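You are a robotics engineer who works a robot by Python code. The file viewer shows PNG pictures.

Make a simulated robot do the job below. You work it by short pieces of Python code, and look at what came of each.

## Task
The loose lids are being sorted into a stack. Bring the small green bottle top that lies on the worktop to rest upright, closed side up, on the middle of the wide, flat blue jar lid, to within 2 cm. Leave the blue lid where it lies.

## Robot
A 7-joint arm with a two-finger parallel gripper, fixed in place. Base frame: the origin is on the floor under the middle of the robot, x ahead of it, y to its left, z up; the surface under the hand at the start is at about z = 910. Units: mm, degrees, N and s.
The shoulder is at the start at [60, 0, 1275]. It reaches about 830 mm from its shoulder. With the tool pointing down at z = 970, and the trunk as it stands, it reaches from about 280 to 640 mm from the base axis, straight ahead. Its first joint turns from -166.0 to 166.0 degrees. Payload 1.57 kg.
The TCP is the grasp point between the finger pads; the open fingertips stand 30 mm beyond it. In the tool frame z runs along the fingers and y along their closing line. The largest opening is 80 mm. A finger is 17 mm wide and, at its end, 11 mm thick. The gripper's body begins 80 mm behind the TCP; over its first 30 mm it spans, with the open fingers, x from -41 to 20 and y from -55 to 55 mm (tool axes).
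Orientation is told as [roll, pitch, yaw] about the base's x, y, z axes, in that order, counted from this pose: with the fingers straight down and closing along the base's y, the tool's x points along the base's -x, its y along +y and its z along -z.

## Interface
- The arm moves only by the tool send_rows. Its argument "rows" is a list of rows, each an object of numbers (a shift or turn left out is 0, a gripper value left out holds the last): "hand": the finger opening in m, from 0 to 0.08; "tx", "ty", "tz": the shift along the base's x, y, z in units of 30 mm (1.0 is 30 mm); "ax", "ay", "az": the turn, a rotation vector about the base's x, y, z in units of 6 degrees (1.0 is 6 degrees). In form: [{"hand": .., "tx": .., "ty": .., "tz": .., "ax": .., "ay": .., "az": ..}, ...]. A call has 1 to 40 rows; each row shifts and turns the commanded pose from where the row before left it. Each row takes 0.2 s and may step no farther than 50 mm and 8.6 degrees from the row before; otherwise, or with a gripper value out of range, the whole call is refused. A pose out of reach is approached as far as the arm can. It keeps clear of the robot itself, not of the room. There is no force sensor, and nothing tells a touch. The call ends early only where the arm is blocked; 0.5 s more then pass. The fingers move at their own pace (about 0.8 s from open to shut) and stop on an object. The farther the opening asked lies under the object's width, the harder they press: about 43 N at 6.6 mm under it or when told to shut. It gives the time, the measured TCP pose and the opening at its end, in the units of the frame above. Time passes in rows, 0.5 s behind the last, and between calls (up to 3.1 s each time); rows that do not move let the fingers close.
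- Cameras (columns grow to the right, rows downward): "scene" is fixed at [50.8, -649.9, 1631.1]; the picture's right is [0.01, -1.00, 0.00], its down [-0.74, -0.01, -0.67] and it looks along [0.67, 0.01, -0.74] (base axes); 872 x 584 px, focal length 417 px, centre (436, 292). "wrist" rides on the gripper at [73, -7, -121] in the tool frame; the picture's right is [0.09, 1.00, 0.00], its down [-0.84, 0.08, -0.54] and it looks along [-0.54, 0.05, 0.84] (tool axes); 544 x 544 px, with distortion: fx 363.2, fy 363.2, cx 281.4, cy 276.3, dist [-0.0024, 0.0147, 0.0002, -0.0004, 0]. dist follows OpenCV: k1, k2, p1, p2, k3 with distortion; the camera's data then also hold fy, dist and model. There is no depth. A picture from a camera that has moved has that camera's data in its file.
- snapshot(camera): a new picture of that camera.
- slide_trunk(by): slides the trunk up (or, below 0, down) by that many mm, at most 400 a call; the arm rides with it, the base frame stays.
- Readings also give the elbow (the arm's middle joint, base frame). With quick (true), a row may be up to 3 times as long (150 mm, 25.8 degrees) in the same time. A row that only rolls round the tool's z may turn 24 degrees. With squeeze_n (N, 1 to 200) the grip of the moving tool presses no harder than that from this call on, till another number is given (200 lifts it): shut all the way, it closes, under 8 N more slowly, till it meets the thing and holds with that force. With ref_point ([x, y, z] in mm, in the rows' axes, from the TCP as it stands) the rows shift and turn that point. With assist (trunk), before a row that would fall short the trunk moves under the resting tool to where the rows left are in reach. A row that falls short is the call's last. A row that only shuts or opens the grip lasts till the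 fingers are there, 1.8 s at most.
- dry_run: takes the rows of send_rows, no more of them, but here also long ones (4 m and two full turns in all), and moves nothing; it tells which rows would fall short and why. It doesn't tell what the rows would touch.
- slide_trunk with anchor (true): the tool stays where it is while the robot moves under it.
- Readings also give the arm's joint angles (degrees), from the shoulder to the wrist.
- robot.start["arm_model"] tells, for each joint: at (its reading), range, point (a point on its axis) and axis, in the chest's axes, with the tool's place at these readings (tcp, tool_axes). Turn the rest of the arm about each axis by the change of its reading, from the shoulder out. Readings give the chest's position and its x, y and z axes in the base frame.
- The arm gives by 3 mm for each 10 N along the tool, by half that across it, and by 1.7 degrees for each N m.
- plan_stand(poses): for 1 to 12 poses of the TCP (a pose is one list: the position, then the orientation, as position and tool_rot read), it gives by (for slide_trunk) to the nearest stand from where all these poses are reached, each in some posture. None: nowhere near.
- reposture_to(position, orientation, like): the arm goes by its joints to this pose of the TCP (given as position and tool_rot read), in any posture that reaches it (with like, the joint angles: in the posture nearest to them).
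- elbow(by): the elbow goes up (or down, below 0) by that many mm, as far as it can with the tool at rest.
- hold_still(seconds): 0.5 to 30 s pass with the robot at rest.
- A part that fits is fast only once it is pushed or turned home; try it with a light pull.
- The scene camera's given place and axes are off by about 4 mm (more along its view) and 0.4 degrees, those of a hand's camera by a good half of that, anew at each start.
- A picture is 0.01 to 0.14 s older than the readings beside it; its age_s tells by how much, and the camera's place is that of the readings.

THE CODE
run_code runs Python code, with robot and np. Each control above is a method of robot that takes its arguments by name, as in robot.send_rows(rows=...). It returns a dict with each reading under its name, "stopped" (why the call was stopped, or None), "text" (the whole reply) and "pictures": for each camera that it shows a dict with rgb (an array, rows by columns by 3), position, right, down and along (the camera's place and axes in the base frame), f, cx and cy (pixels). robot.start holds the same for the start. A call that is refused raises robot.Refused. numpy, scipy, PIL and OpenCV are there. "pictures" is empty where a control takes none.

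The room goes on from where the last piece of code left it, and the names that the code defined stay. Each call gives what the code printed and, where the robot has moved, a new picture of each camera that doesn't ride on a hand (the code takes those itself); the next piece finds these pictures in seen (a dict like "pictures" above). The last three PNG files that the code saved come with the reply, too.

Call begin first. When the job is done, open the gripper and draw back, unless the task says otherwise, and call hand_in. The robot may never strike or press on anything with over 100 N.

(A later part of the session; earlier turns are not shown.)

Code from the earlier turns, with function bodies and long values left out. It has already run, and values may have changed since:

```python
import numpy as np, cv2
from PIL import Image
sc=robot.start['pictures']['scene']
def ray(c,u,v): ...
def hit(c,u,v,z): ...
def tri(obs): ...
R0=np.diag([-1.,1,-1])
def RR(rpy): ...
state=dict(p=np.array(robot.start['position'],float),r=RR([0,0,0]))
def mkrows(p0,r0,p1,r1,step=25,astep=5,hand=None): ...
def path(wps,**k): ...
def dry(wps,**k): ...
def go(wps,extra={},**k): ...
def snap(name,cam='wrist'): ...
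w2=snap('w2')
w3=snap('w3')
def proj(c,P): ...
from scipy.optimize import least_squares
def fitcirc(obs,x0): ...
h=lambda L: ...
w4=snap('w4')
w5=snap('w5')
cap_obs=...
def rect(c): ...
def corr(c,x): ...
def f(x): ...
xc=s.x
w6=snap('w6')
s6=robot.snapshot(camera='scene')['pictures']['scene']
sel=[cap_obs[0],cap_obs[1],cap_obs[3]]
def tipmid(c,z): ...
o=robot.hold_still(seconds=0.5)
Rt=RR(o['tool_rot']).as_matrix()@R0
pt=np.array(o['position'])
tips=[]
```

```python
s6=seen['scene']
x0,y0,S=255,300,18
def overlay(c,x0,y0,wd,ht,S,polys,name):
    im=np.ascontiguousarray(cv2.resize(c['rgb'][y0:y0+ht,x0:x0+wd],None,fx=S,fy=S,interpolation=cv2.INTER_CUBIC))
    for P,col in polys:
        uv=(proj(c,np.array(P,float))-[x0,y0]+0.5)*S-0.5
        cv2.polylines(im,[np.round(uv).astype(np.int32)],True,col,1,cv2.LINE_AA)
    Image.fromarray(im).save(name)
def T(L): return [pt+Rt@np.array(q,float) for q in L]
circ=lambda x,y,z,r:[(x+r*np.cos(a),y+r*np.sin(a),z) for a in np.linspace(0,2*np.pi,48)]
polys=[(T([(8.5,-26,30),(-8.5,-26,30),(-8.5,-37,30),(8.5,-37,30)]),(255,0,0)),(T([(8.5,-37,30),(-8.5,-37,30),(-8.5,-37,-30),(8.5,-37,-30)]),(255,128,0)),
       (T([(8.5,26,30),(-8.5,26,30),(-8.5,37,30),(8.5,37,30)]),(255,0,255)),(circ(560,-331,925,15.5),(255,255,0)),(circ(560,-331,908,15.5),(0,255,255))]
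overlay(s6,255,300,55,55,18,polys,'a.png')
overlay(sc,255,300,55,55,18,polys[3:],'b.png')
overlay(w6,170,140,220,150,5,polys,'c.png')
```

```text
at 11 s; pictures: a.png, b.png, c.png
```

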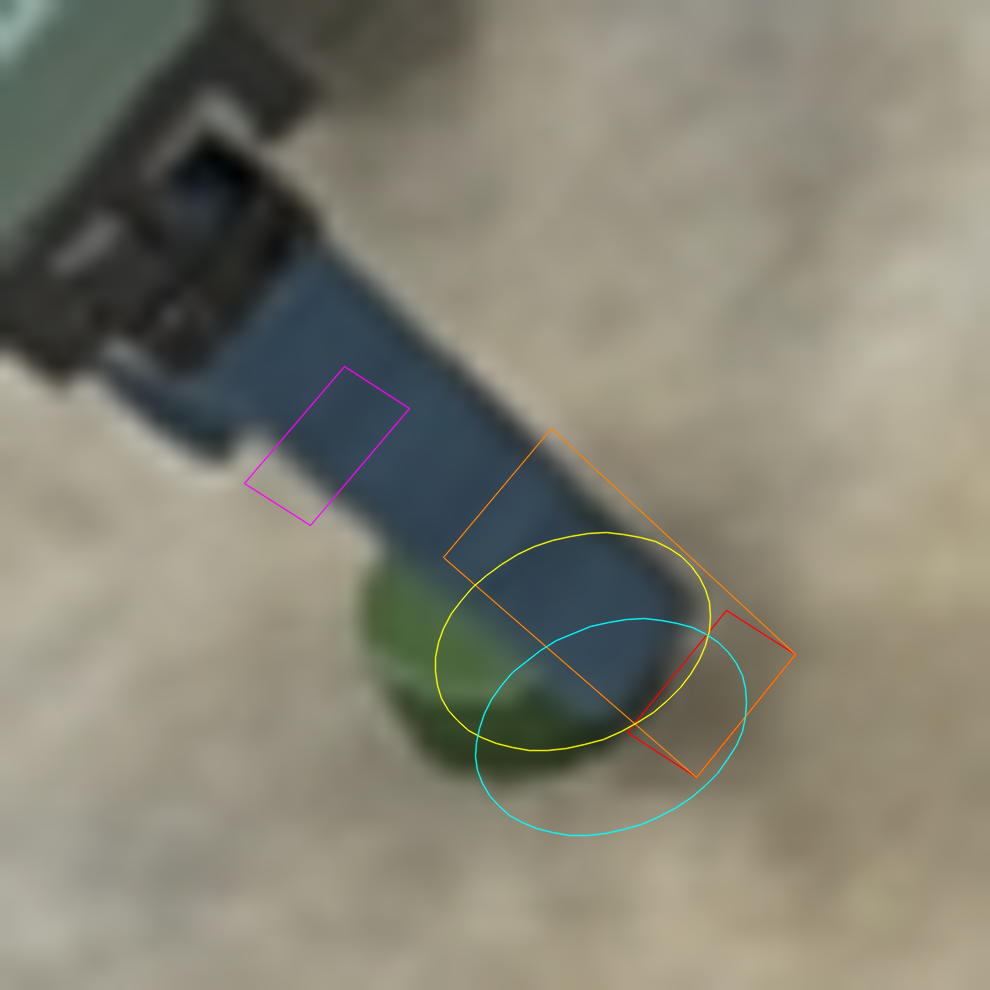

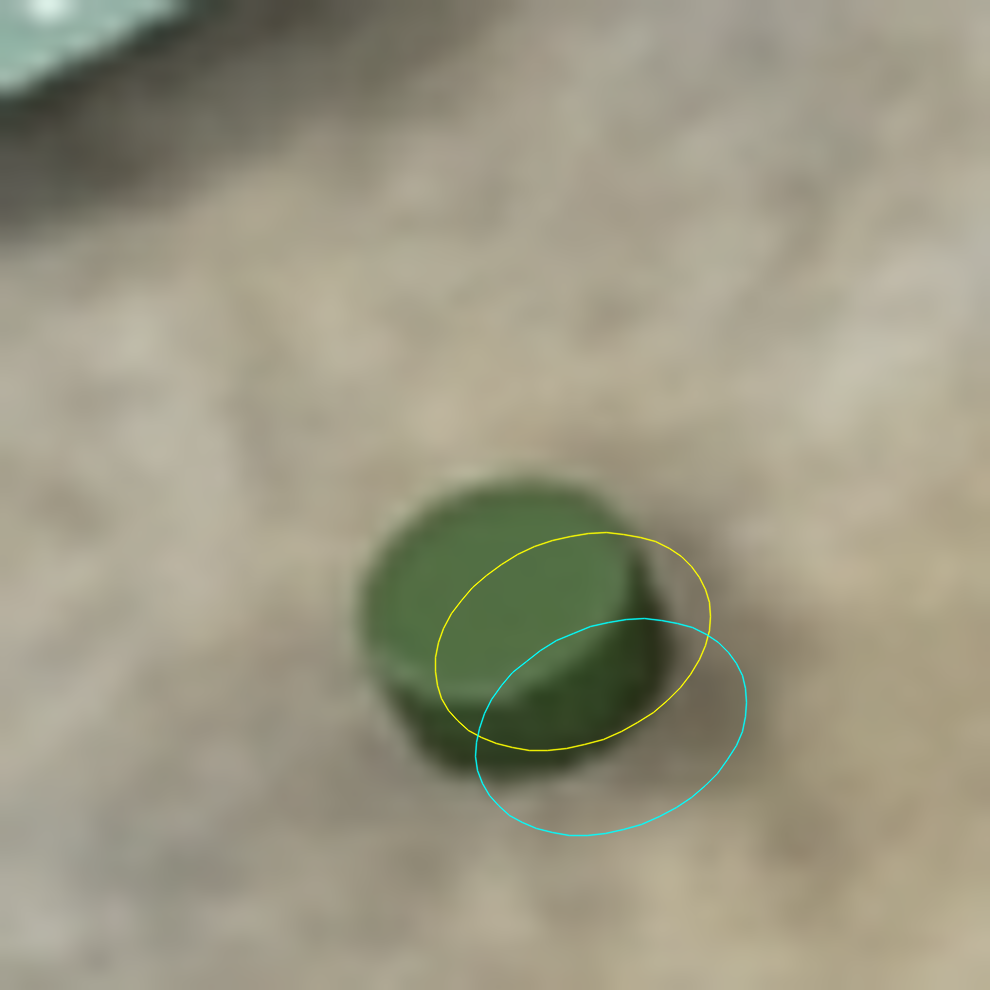

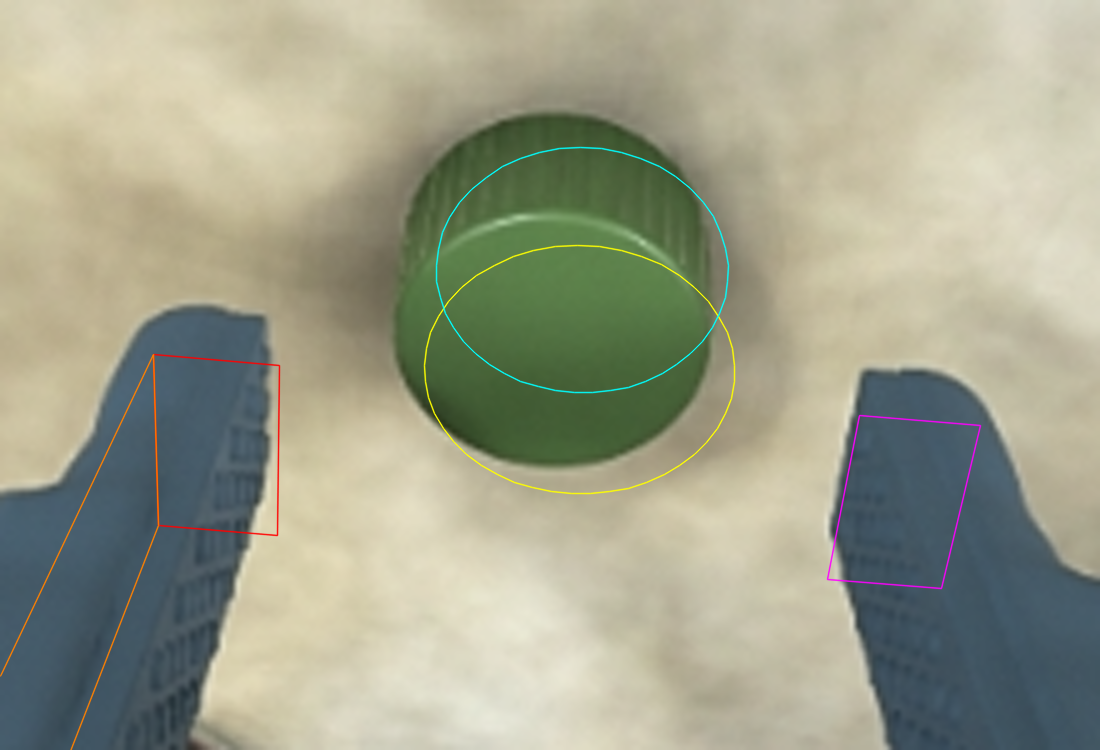

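```python
o=go([([554.7,-328.4,960],[0,-15,-33]),([554.7,-328.4,943.5],[0,-15,-33])],step=5)
o=robot.hold_still(seconds=0.5);print(o['position'],o['tool_rot'],o['opening'])
w7=snap('w7')
s7=robot.snapshot(camera='scene')['pictures']['scene']
overlay(s7,255,300,55,55,18,[],'a.png')
```

```text
time_s: 12.7
position: [553.5, -328.2, 942.7]
tool_rot: [-0.2, -14.9, -33.0]
opening: 51.9
joint angles: [2.5, 81.7, 98.7, 61.8, 101.8, 66.0, 145.2]
elbow: [354.9, -42.5, 1221.7]
joints allow a turn about the tool's z of: [20.0, -330.0]
trunk travel left (down, up): [-645.0, 345.0]
chest position: [-0.4, -0.1, 1269.9]
chest axes: [[1.0, 0.0, 0.0], [0.0, 1.0, 0.0], [0.0, 0.0, 1.0]]
[553.5, -328.2, 942.9] [-0.2, -14.9, -33.0] 51.9
at 13 s; pictures: scene, w7.png, a.png
```

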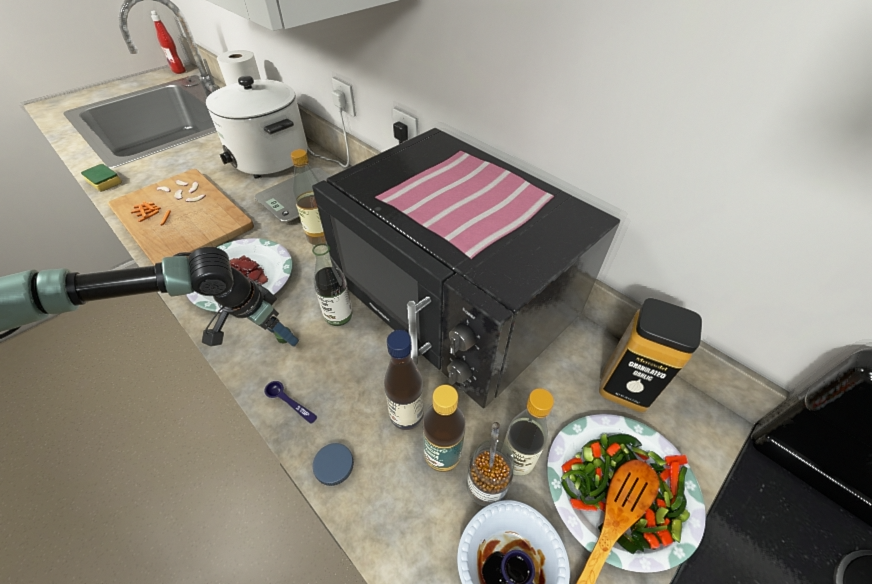

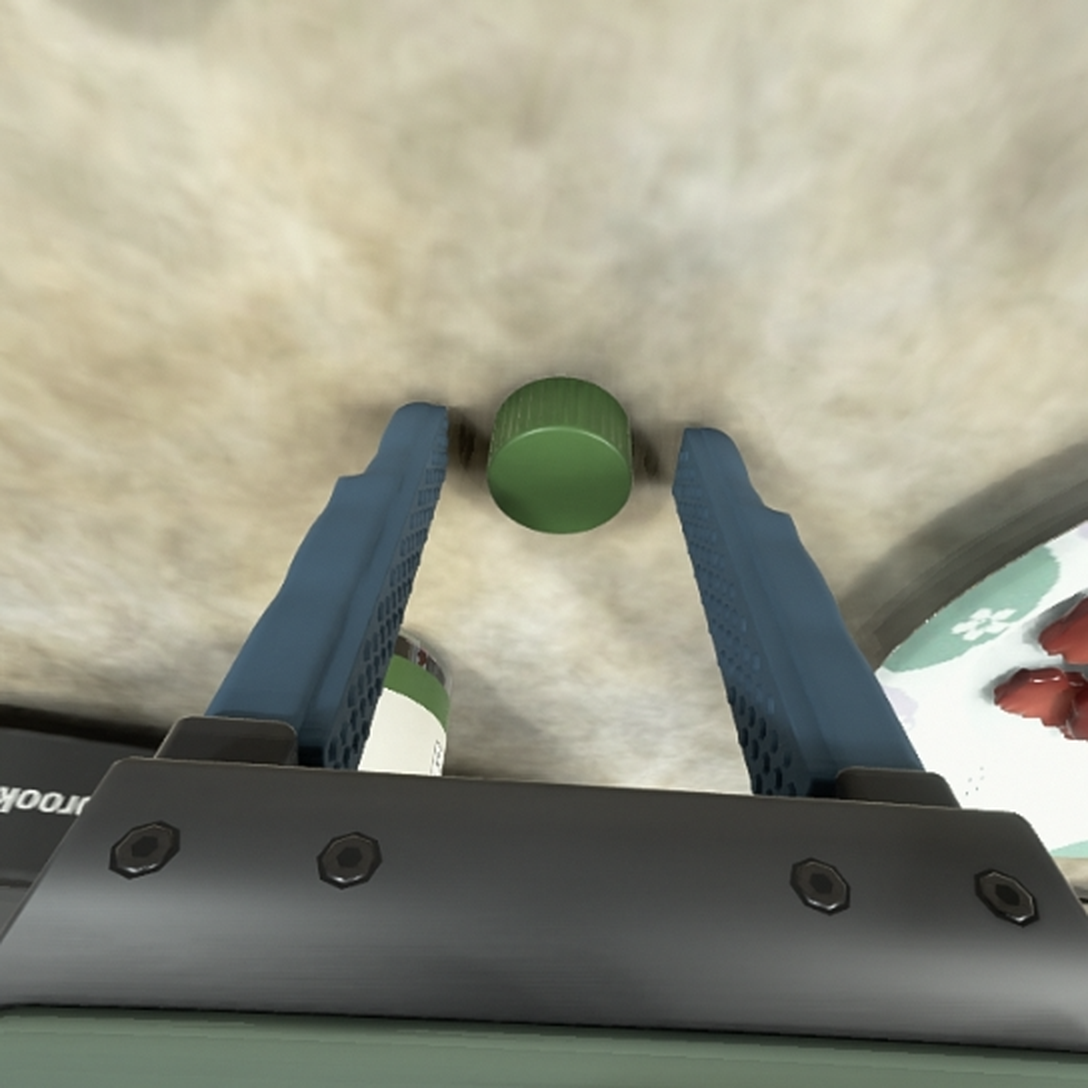

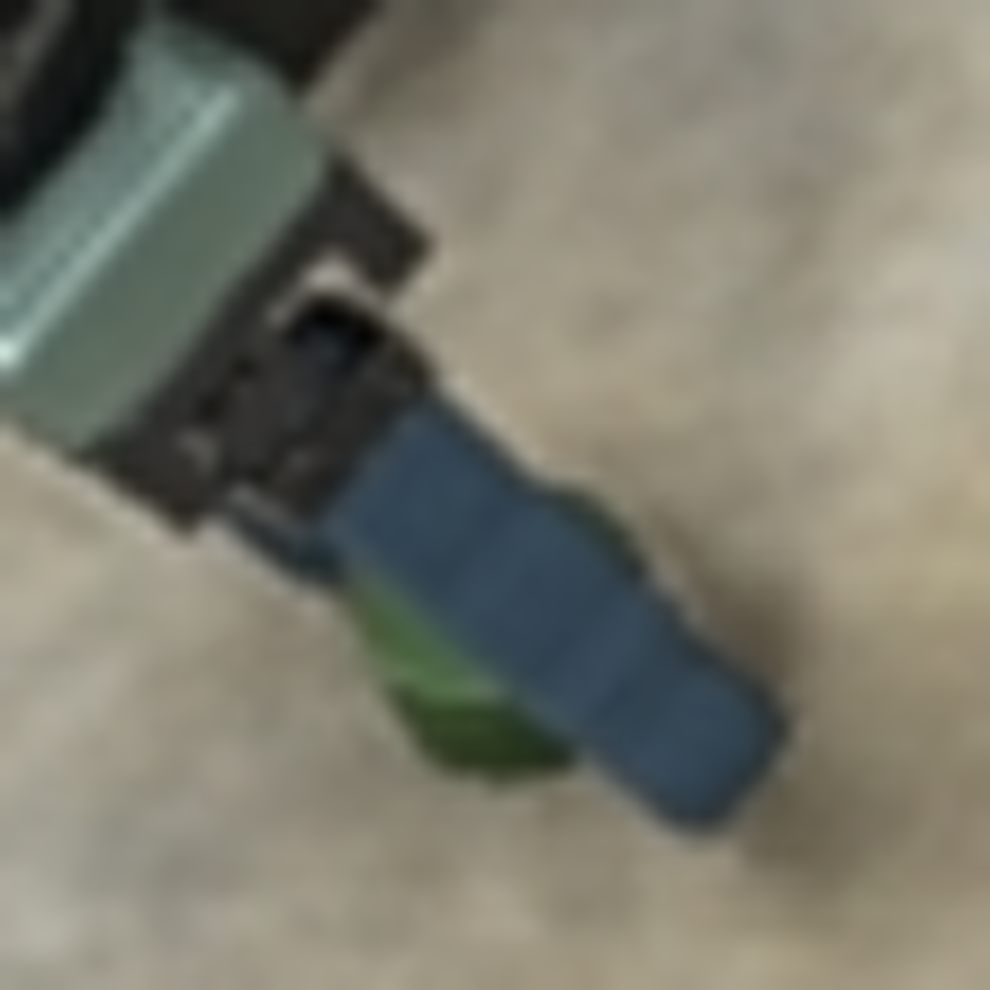

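```python
o=robot.send_rows(rows=[{'hand':0.04},{'hand':0.04}],squeeze_n=15)
o=robot.send_rows(rows=[{'hand':0.0},{'hand':0.0},{'hand':0.0}],squeeze_n=15);print(o['text'])
grasp=robot.hold_still(seconds=0.5)
w8=snap('w8')
if 24<grasp['opening']<35:
    o=go([([552,-326.5,970],[0,-15,-33])],step=7)
    w9=snap('w9')
```

```text
time_s: 15.6
position: [553.5, -328.2, 943.0]
tool_rot: [-0.2, -14.9, -33.0]
opening: 30.6
joint angles: [2.4, 81.8, 98.7, 61.8, 101.8, 66.0, 145.1]
elbow: [354.7, -42.8, 1220.8]
joints allow a turn about the tool's z of: [20.0, -330.0]
trunk travel left (down, up): [-645.0, 345.0]
chest position: [-0.4, -0.1, 1269.9]
chest axes: [[1.0, 0.0, 0.0], [0.0, 1.0, 0.0], [0.0, 0.0, 1.0]]
time_s: 17.3
position: [552.0, -324.9, 970.1]
tool_rot: [-0.2, -14.9, -33.0]
opening: 30.6
joint angles: [0.7, 84.4, 97.7, 65.4, 100.6, 68.4, 144.0]
elbow: [357.7, -32.1, 1235.8]
joints allow a turn about the tool's z of: [20.0, -330.0]
trunk travel left (down, up): [-645.0, 345.0]
chest position: [-0.4, 0.0, 1269.9]
chest axes: [[1.0, 0.0, 0.0], [0.0, 1.0, -0.0001], [0.0, 0.0001, 1.0]]
at 17 s; pictures: scene, w8.png, w9.png
```

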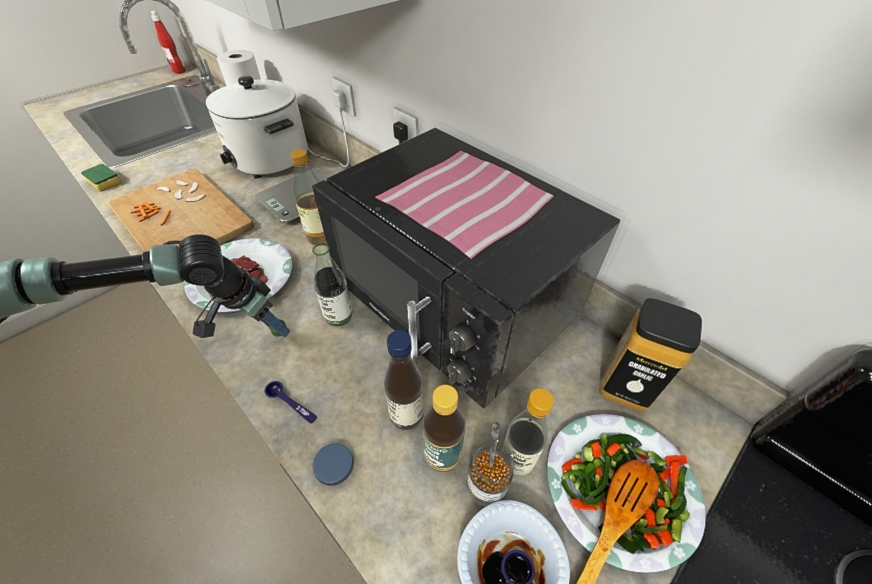

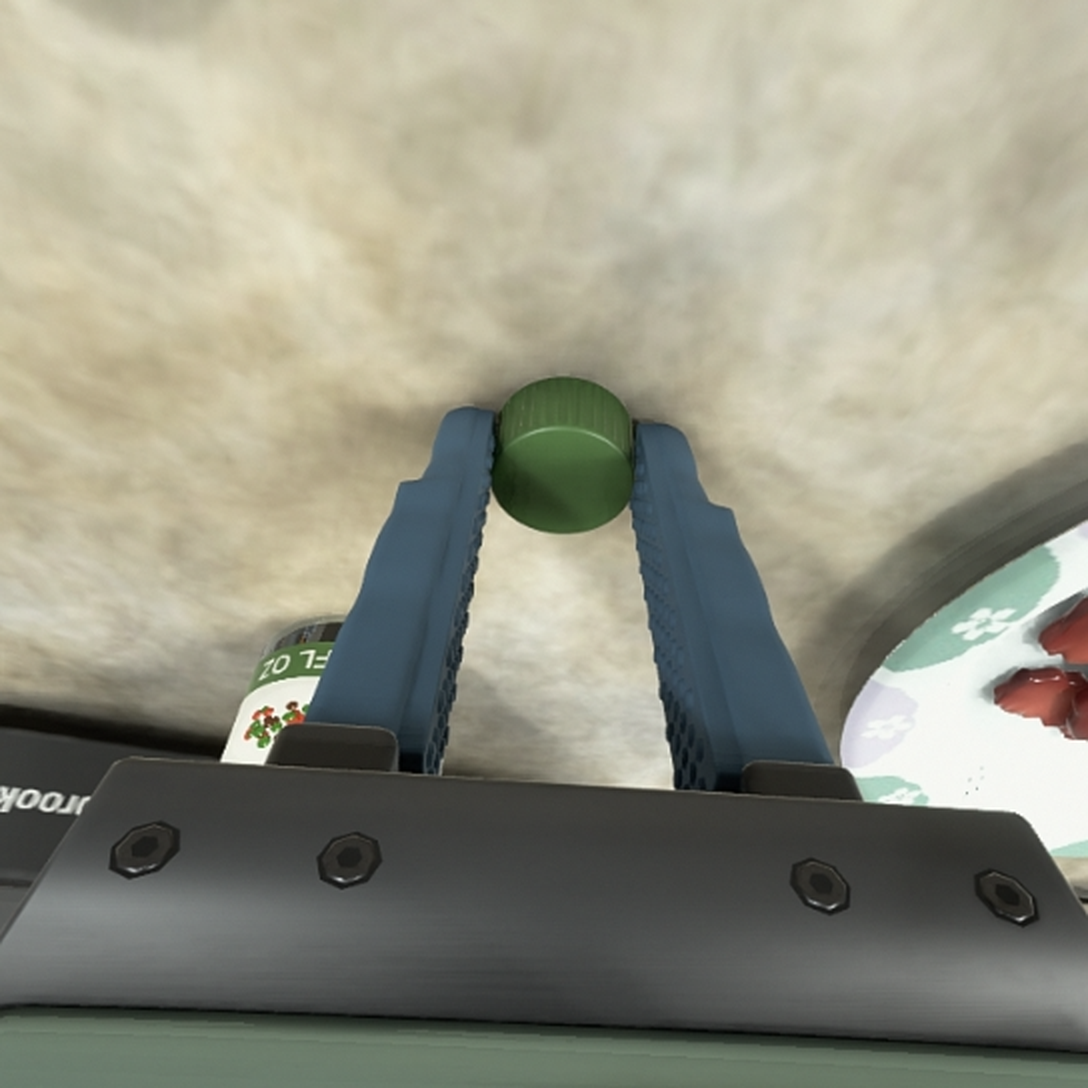

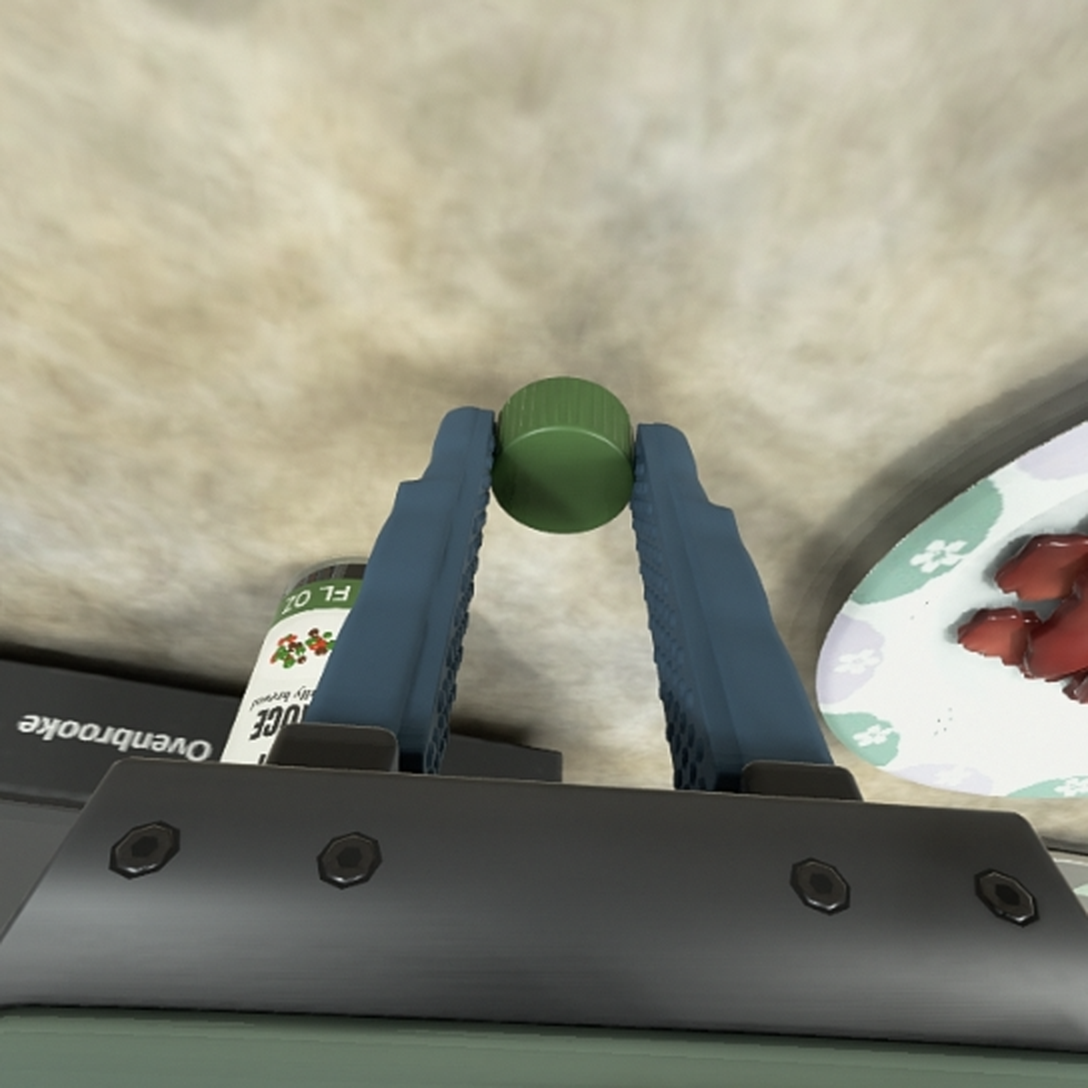

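```python
wp=[([535,-315,1015],[0,-15,-33]),([292,-475,1015],[0,-15,-50]),([292,-475,980],[0,-15,-50])]
dry(wp,step=15)
o=go(wp,step=15)
o=robot.hold_still(seconds=0.5);print(o['position'],o['tool_rot'],o['opening'])
w10=snap('w10')
s10=robot.snapshot(camera='scene')['pictures']['scene']
overlay(s10,285,415,90,90,11,[],'a.png')
```

```text
every row is in reach
time_s: 23.1
position: [294.0, -475.2, 979.6]
tool_rot: [0.0, -15.0, -49.9]
opening: 30.6
joint angles: [22.4, 87.8, 99.6, 86.7, 105.2, 73.0, 117.3]
elbow: [326.8, -141.0, 1249.3]
joints allow a turn about the tool's z of: [50.0, -320.0]
trunk travel left (down, up): [-645.0, 345.0]
chest position: [0.5, -0.5, 1265.0]
chest axes: [[1.0, 0.0, 0.0], [0.0, 1.0, 0.0], [0.0, 0.0, 1.0]]
[293.9, -475.0, 979.7] [0.0, -15.0, -49.9] 30.6
at 24 s; pictures: scene, w10.png, a.png
```

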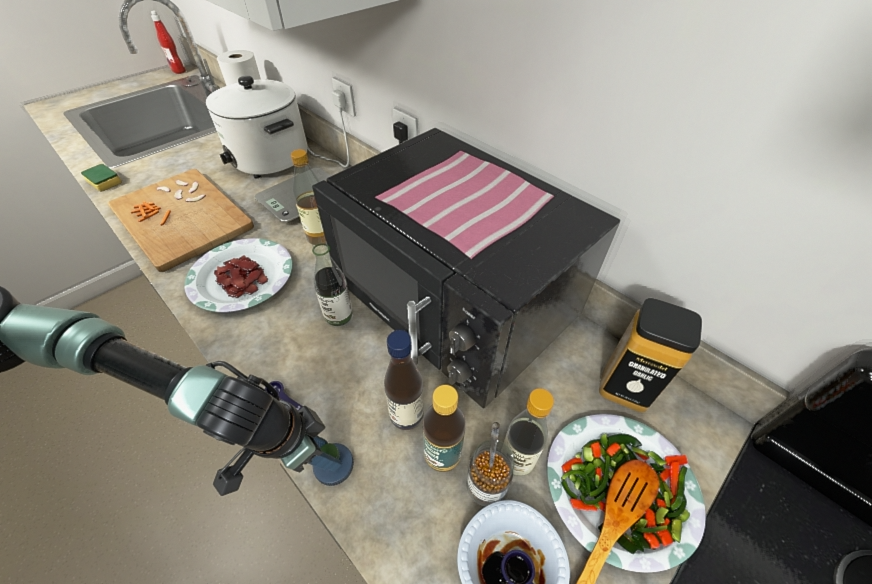

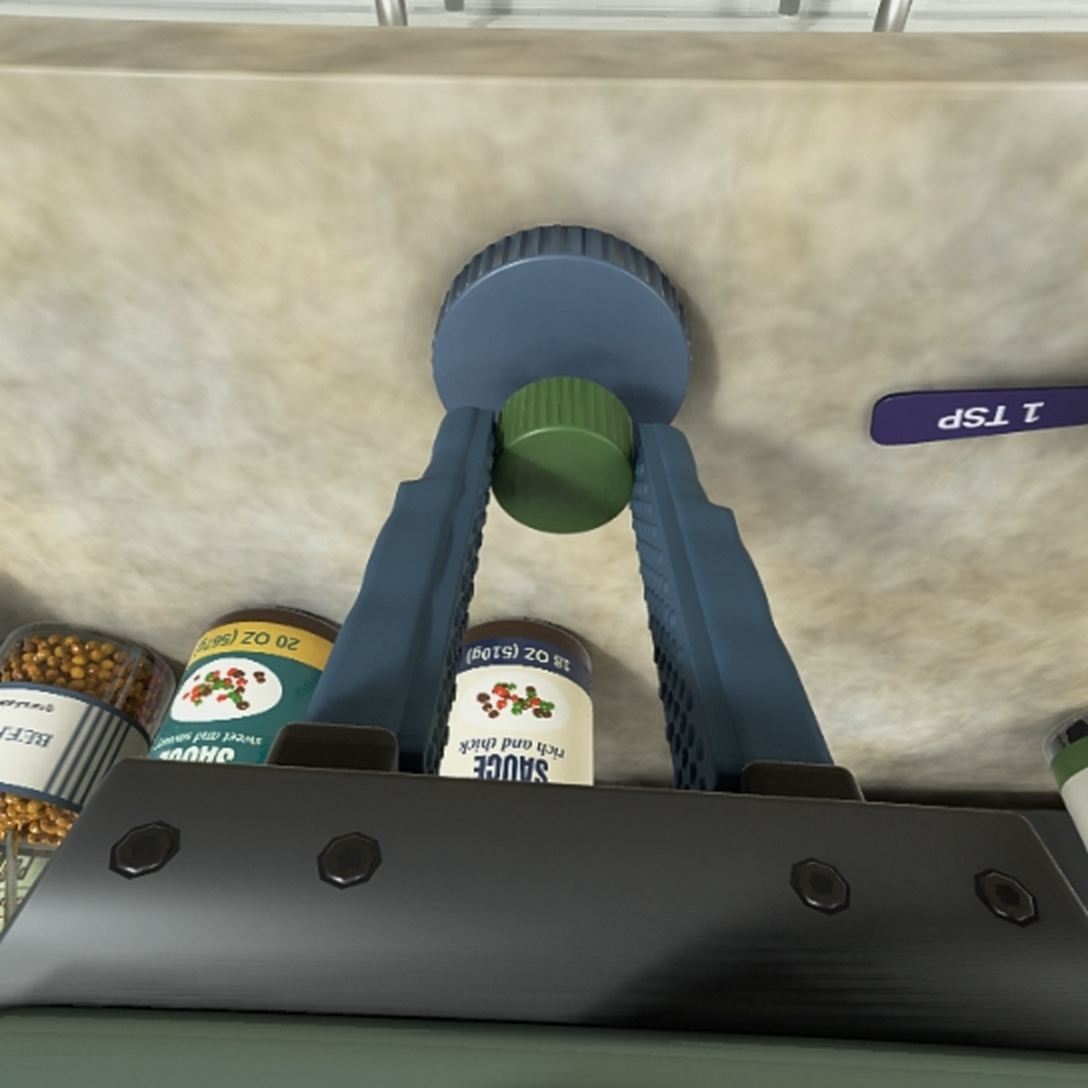

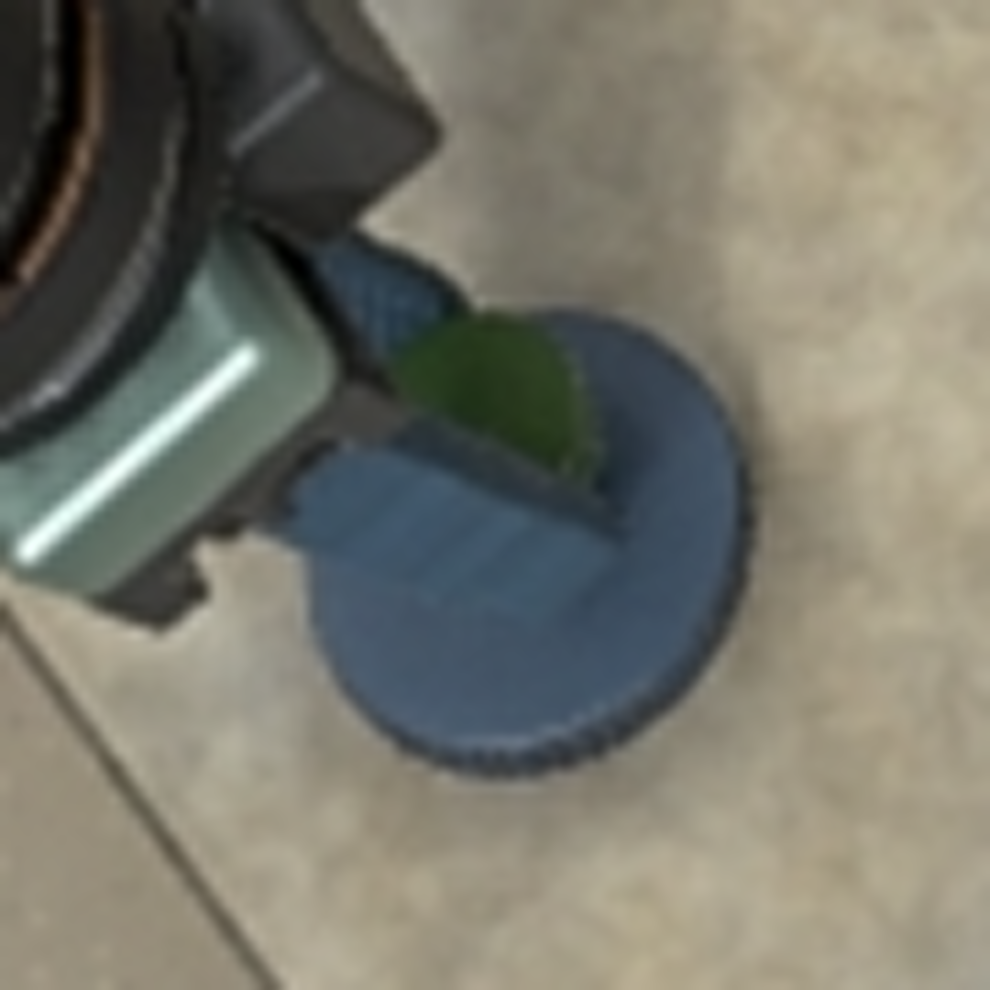

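```python
def fitz(c,pts,z):
    P=np.array([hit(c,u,v,z)[:2] for u,v in pts])
    s=least_squares(lambda x:np.hypot(*(P-x[:2]).T)-x[2],np.r_[P.mean(0),20]);return s.x.round(1)
lp=h([(560,254),(433,365),(689,368),(470,285),(650,285),(448,411),(672,422)])
cp=h([(563,426),(491,476),(635,480),(563,533)])
for zc in (924,926):
    print('cap',fitz(w10,cp,zc+36.7))
    for th in (12,14,16): print('  lid',th,fitz(w10,lp,zc-17.3+th))
for cc,top,bot,zt in ((w10,(560,254),(560,225),922.5),(w10,(563,426),(564,377),962.7),(w3,(540,293),(540,267),922.5)):
    P=hit(cc,*h([top])[0],zt);p,d=ray(cc,*h([bot])[0])
    t=np.dot(P[:2]-p[:2],d[:2])/np.dot(d[:2],d[:2]);print('  height',zt-(p+t*d)[2])
overlay(w10,200,100,160,180,6,[],'c.png')
```

```text
cap [ 297.1 -479.9   15.6]
  lid 12 [ 297.2 -482.    32.7]
  lid 14 [ 296.3 -481.    32.3]
  lid 16 [ 295.4 -480.    31.9]
cap [ 295.8 -478.5   15.3]
  lid 12 [ 296.3 -481.    32.3]
  lid 14 [ 295.4 -480.    31.9]
  lid 16 [ 294.4 -479.    31.5]
  height 14.434536794366863
  height 16.753652247832747
  height 14.11304286314396
at 24 s; pictures: c.png
```

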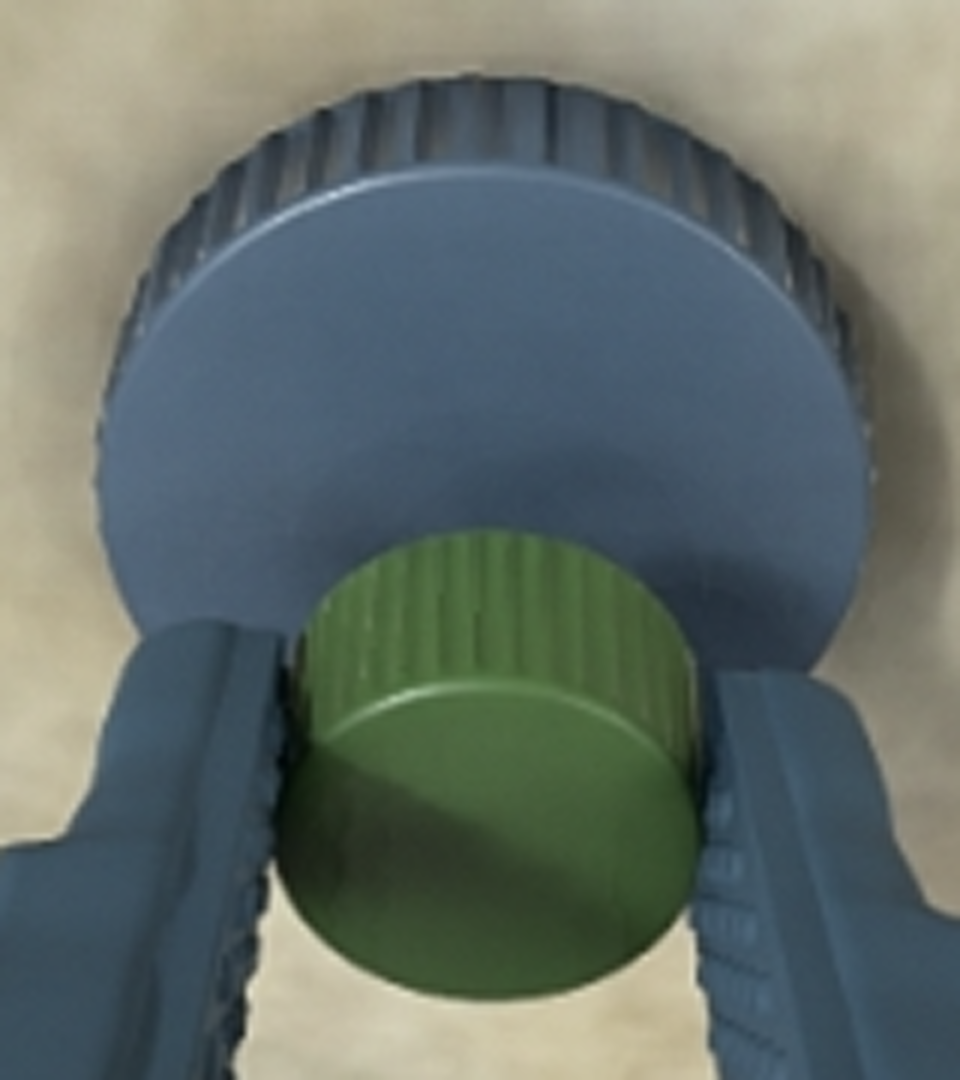

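```python
o=go([([291.5,-476.2,964],[0,-15,-50])],step=4)
o=go([([291.5,-476.2,957],[0,-15,-50])],step=1.5)
o=robot.hold_still(seconds=0.5);print(o['position'],o['tool_rot'],o['opening'])
w11=snap('w11')
overlay(w11,200,110,160,180,6,[],'c.png')
```

```text
time_s: 24.8
position: [292.4, -476.5, 964.7]
tool_rot: [0.0, -15.0, -49.9]
opening: 30.6
joint angles: [23.1, 86.4, 100.9, 85.6, 106.4, 71.6, 117.0]
elbow: [322.4, -146.4, 1241.1]
joints allow a turn about the tool's z of: [50.0, -320.0]
trunk travel left (down, up): [-640.0, 350.0]
chest position: [0.5, -0.6, 1265.0]
chest axes: [[1.0, 0.0, 0.0], [0.0, 1.0, 0.0001], [0.0, -0.0001, 1.0]]
time_s: 25.9
position: [291.8, -474.8, 957.7]
tool_rot: [0.1, -15.0, -49.9]
opening: 30.6
joint angles: [23.1, 85.9, 101.4, 85.5, 106.9, 71.1, 116.9]
elbow: [321.3, -144.1, 1241.7]
joints allow a turn about the tool's z of: [50.0, -320.0]
trunk travel left (down, up): [-640.0, 350.0]
chest position: [0.4, -0.4, 1265.1]
chest axes: [[1.0, 0.0, 0.0001], [0.0, 1.0, -0.0002], [-0.0001, 0.0002, 1.0]]
[291.8, -474.8, 957.7] [0.1, -14.9, -49.9] 30.6
at 26 s; pictures: scene, w11.png, c.png
```

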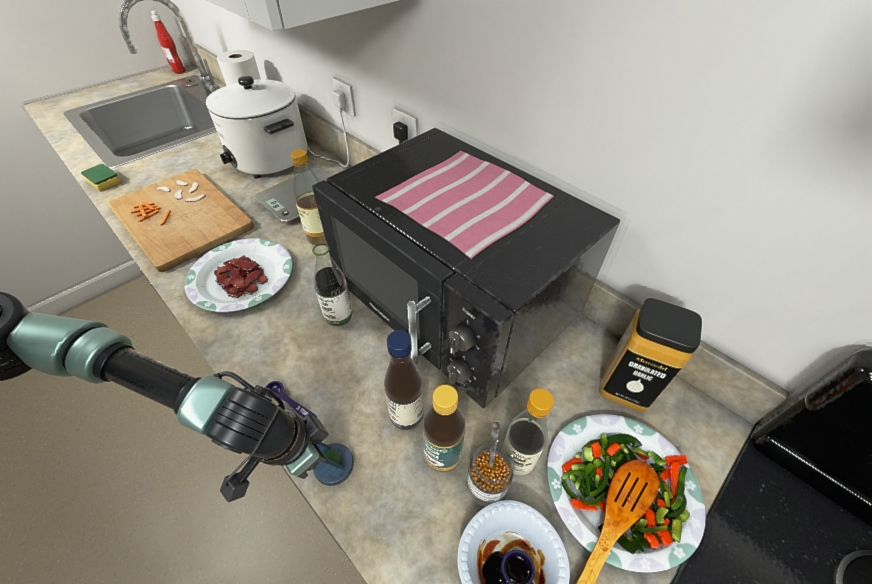

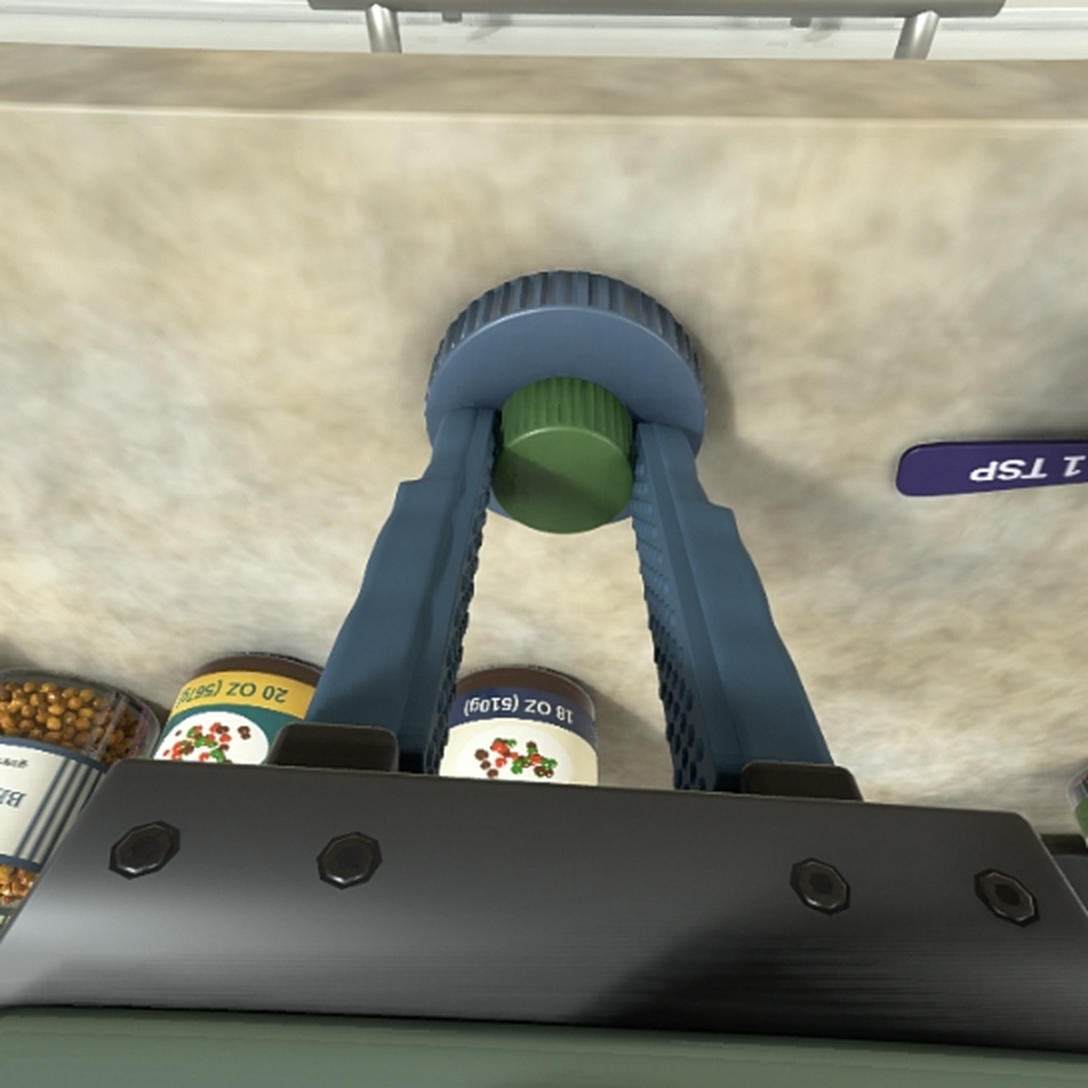

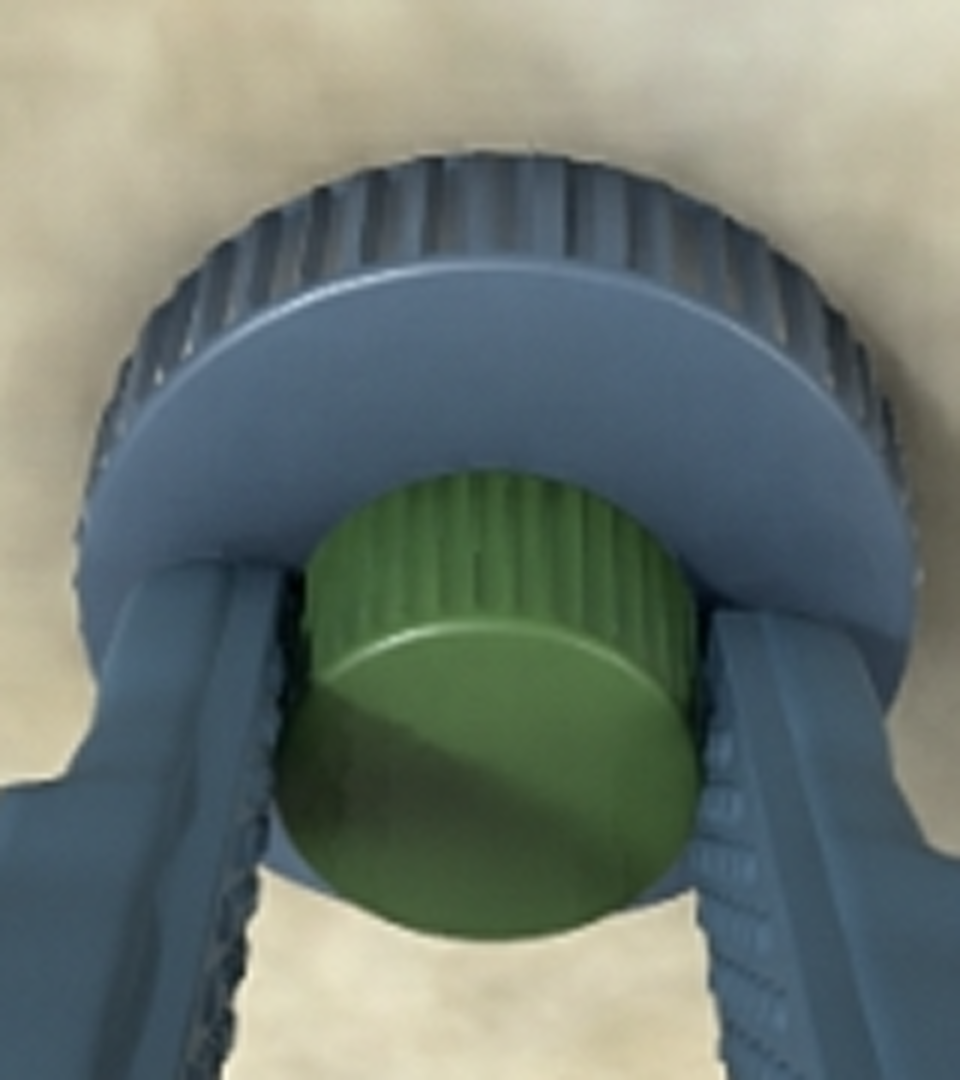

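```python
o=go([([291.5,-476.2,955.8],[0,-15,-50])],step=0.6)
o=robot.send_rows(rows=[{'hand':0.034},{'hand':0.038},{'hand':0.044},{'hand':0.05},{'hand':0.05}]);print(o['text'])
w12=snap('w12')
```

```text
time_s: 27.1
position: [291.7, -474.4, 957.7]
tool_rot: [0.0, -15.0, -49.9]
opening: 30.6
joint angles: [22.9, 85.9, 101.4, 85.7, 107.0, 71.0, 116.8]
elbow: [323.2, -144.6, 1237.1]
joints allow a turn about the tool's z of: [50.0, -320.0]
trunk travel left (down, up): [-640.0, 350.0]
chest position: [0.4, -0.4, 1265.0]
chest axes: [[1.0, 0.0, 0.0001], [0.0, 1.0, -0.0002], [-0.0001, 0.0002, 1.0]]
time_s: 28.7
position: [291.7, -474.7, 955.9]
tool_rot: [0.0, -15.0, -49.9]
opening: 49.7
joint angles: [22.9, 85.8, 101.6, 85.7, 107.2, 70.9, 116.7]
elbow: [325.1, -145.3, 1236.8]
joints allow a turn about the tool's z of: [50.0, -320.0]
trunk travel left (down, up): [-640.0, 350.0]
chest position: [0.5, -0.5, 1265.0]
chest axes: [[1.0, 0.0, 0.0], [0.0, 1.0, 0.0], [0.0, 0.0, 1.0]]
at 29 s; pictures: scene, w12.png
```

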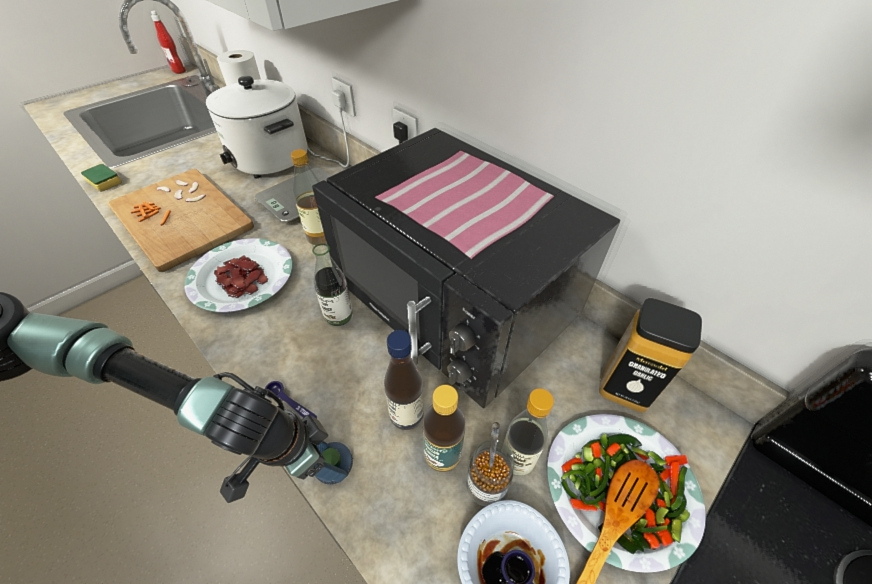

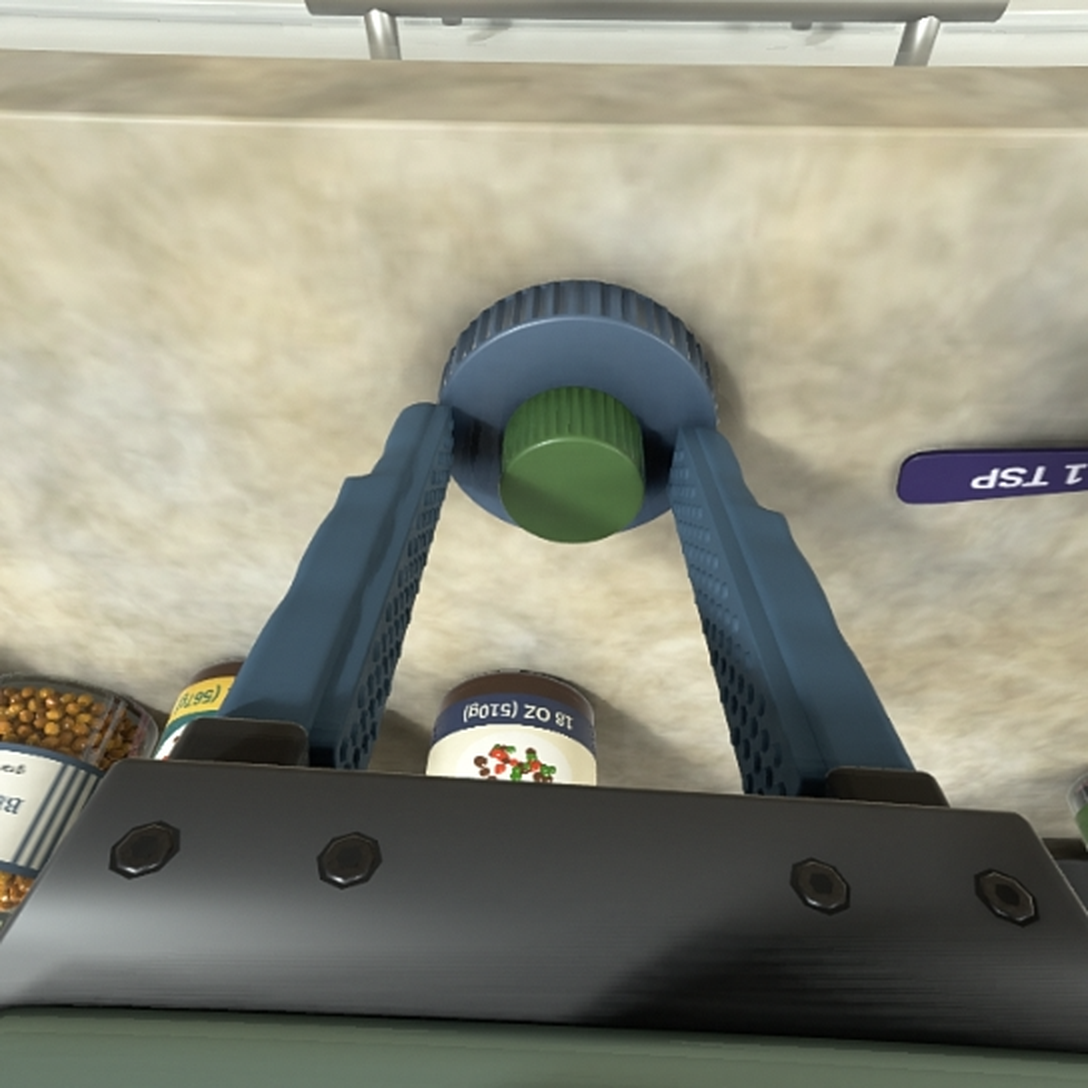

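```python
o=go([([291.5,-476.2,968],[0,-15,-50])],step=3)
o=go([([289,-473,1000],[0,-15,-50])],step=8)
o=go([([270,-445,1040],[0,0,-50])],step=15,hand=0.08)
o=robot.hold_still(seconds=0.5)
w13=snap('w13')
o=go([([380,-300,1130],[0,0,-30])],step=25)
o=robot.hold_still(seconds=2)
s14=robot.snapshot(camera='scene')['pictures']['scene']
a=np.hstack([cv2.resize(c['rgb'][425:500,295:370],None,fx=8,fy=8,interpolation=cv2.INTER_CUBIC) for c in (sc,s14)])
Image.fromarray(a).save('cmp.png')
d=np.abs(cv2.GaussianBlur(s14['rgb'],(0,0),1).astype(int)-cv2.GaussianBlur(sc['rgb'],(0,0),1).astype(int)).max(2)
Image.fromarray(np.clip(d*4,0,255).astype(np.uint8)).save('diff.png')
```

```text
time_s: 30.0
position: [291.7, -475.2, 968.0]
tool_rot: [0.0, -15.0, -49.9]
opening: 49.7
joint angles: [22.7, 86.9, 100.7, 86.4, 106.1, 71.8, 116.8]
elbow: [325.4, -142.4, 1241.9]
joints allow a turn about the tool's z of: [50.0, -320.0]
trunk travel left (down, up): [-640.0, 350.0]
chest position: [0.5, -0.5, 1265.0]
chest axes: [[1.0, 0.0, 0.0], [0.0, 1.0, 0.0], [0.0, 0.0, 1.0]]
time_s: 31.4
position: [290.2, -471.1, 999.8]
tool_rot: [0.1, -15.0, -49.9]
opening: 49.7
joint angles: [21.7, 90.0, 98.3, 88.8, 103.4, 74.5, 116.6]
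elbow: [329.8, -140.1, 1262.0]
joints allow a turn about the tool's z of: [50.0, -320.0]
trunk travel left (down, up): [-648.0, 342.0]
chest position: [0.5, -0.5, 1265.0]
chest axes: [[1.0, 0.0, 0.0], [0.0, 1.0, 0.0], [0.0, 0.0, 1.0]]
time_s: 32.6
position: [270.8, -444.6, 1039.5]
tool_rot: [0.1, 0.0, -50.0]
opening: 79.6
joint angles: [23.9, 92.6, 93.0, 81.9, 87.1, 87.5, 124.4]
elbow: [319.9, -149.1, 1274.5]
joints allow a turn about the tool's z of: [40.0, -300.0]
trunk travel left (down, up): [-648.0, 342.0]
chest position: [0.5, -0.5, 1265.0]
chest axes: [[1.0, 0.0, 0.0], [0.0, 1.0, 0.0], [0.0, 0.0, 1.0]]
time_s: 35.2
position: [379.6, -298.9, 1130.8]
tool_rot: [0.0, 0.1, -30.1]
opening: 79.6
joint angles: [-5.8, 100.8, 84.0, 95.5, 78.5, 94.7, 119.3]
elbow: [356.6, -0.1, 1324.6]
joints allow a turn about the tool's z of: [50.0, -210.0]
trunk travel left (down, up): [-648.0, 342.0]
chest position: [0.5, -0.4, 1265.0]
chest axes: [[1.0, 0.0, 0.0], [0.0, 1.0, -0.0001], [0.0, 0.0001, 1.0]]
at 37 s; pictures: scene, w13.png, cmp.png, diff.png
```

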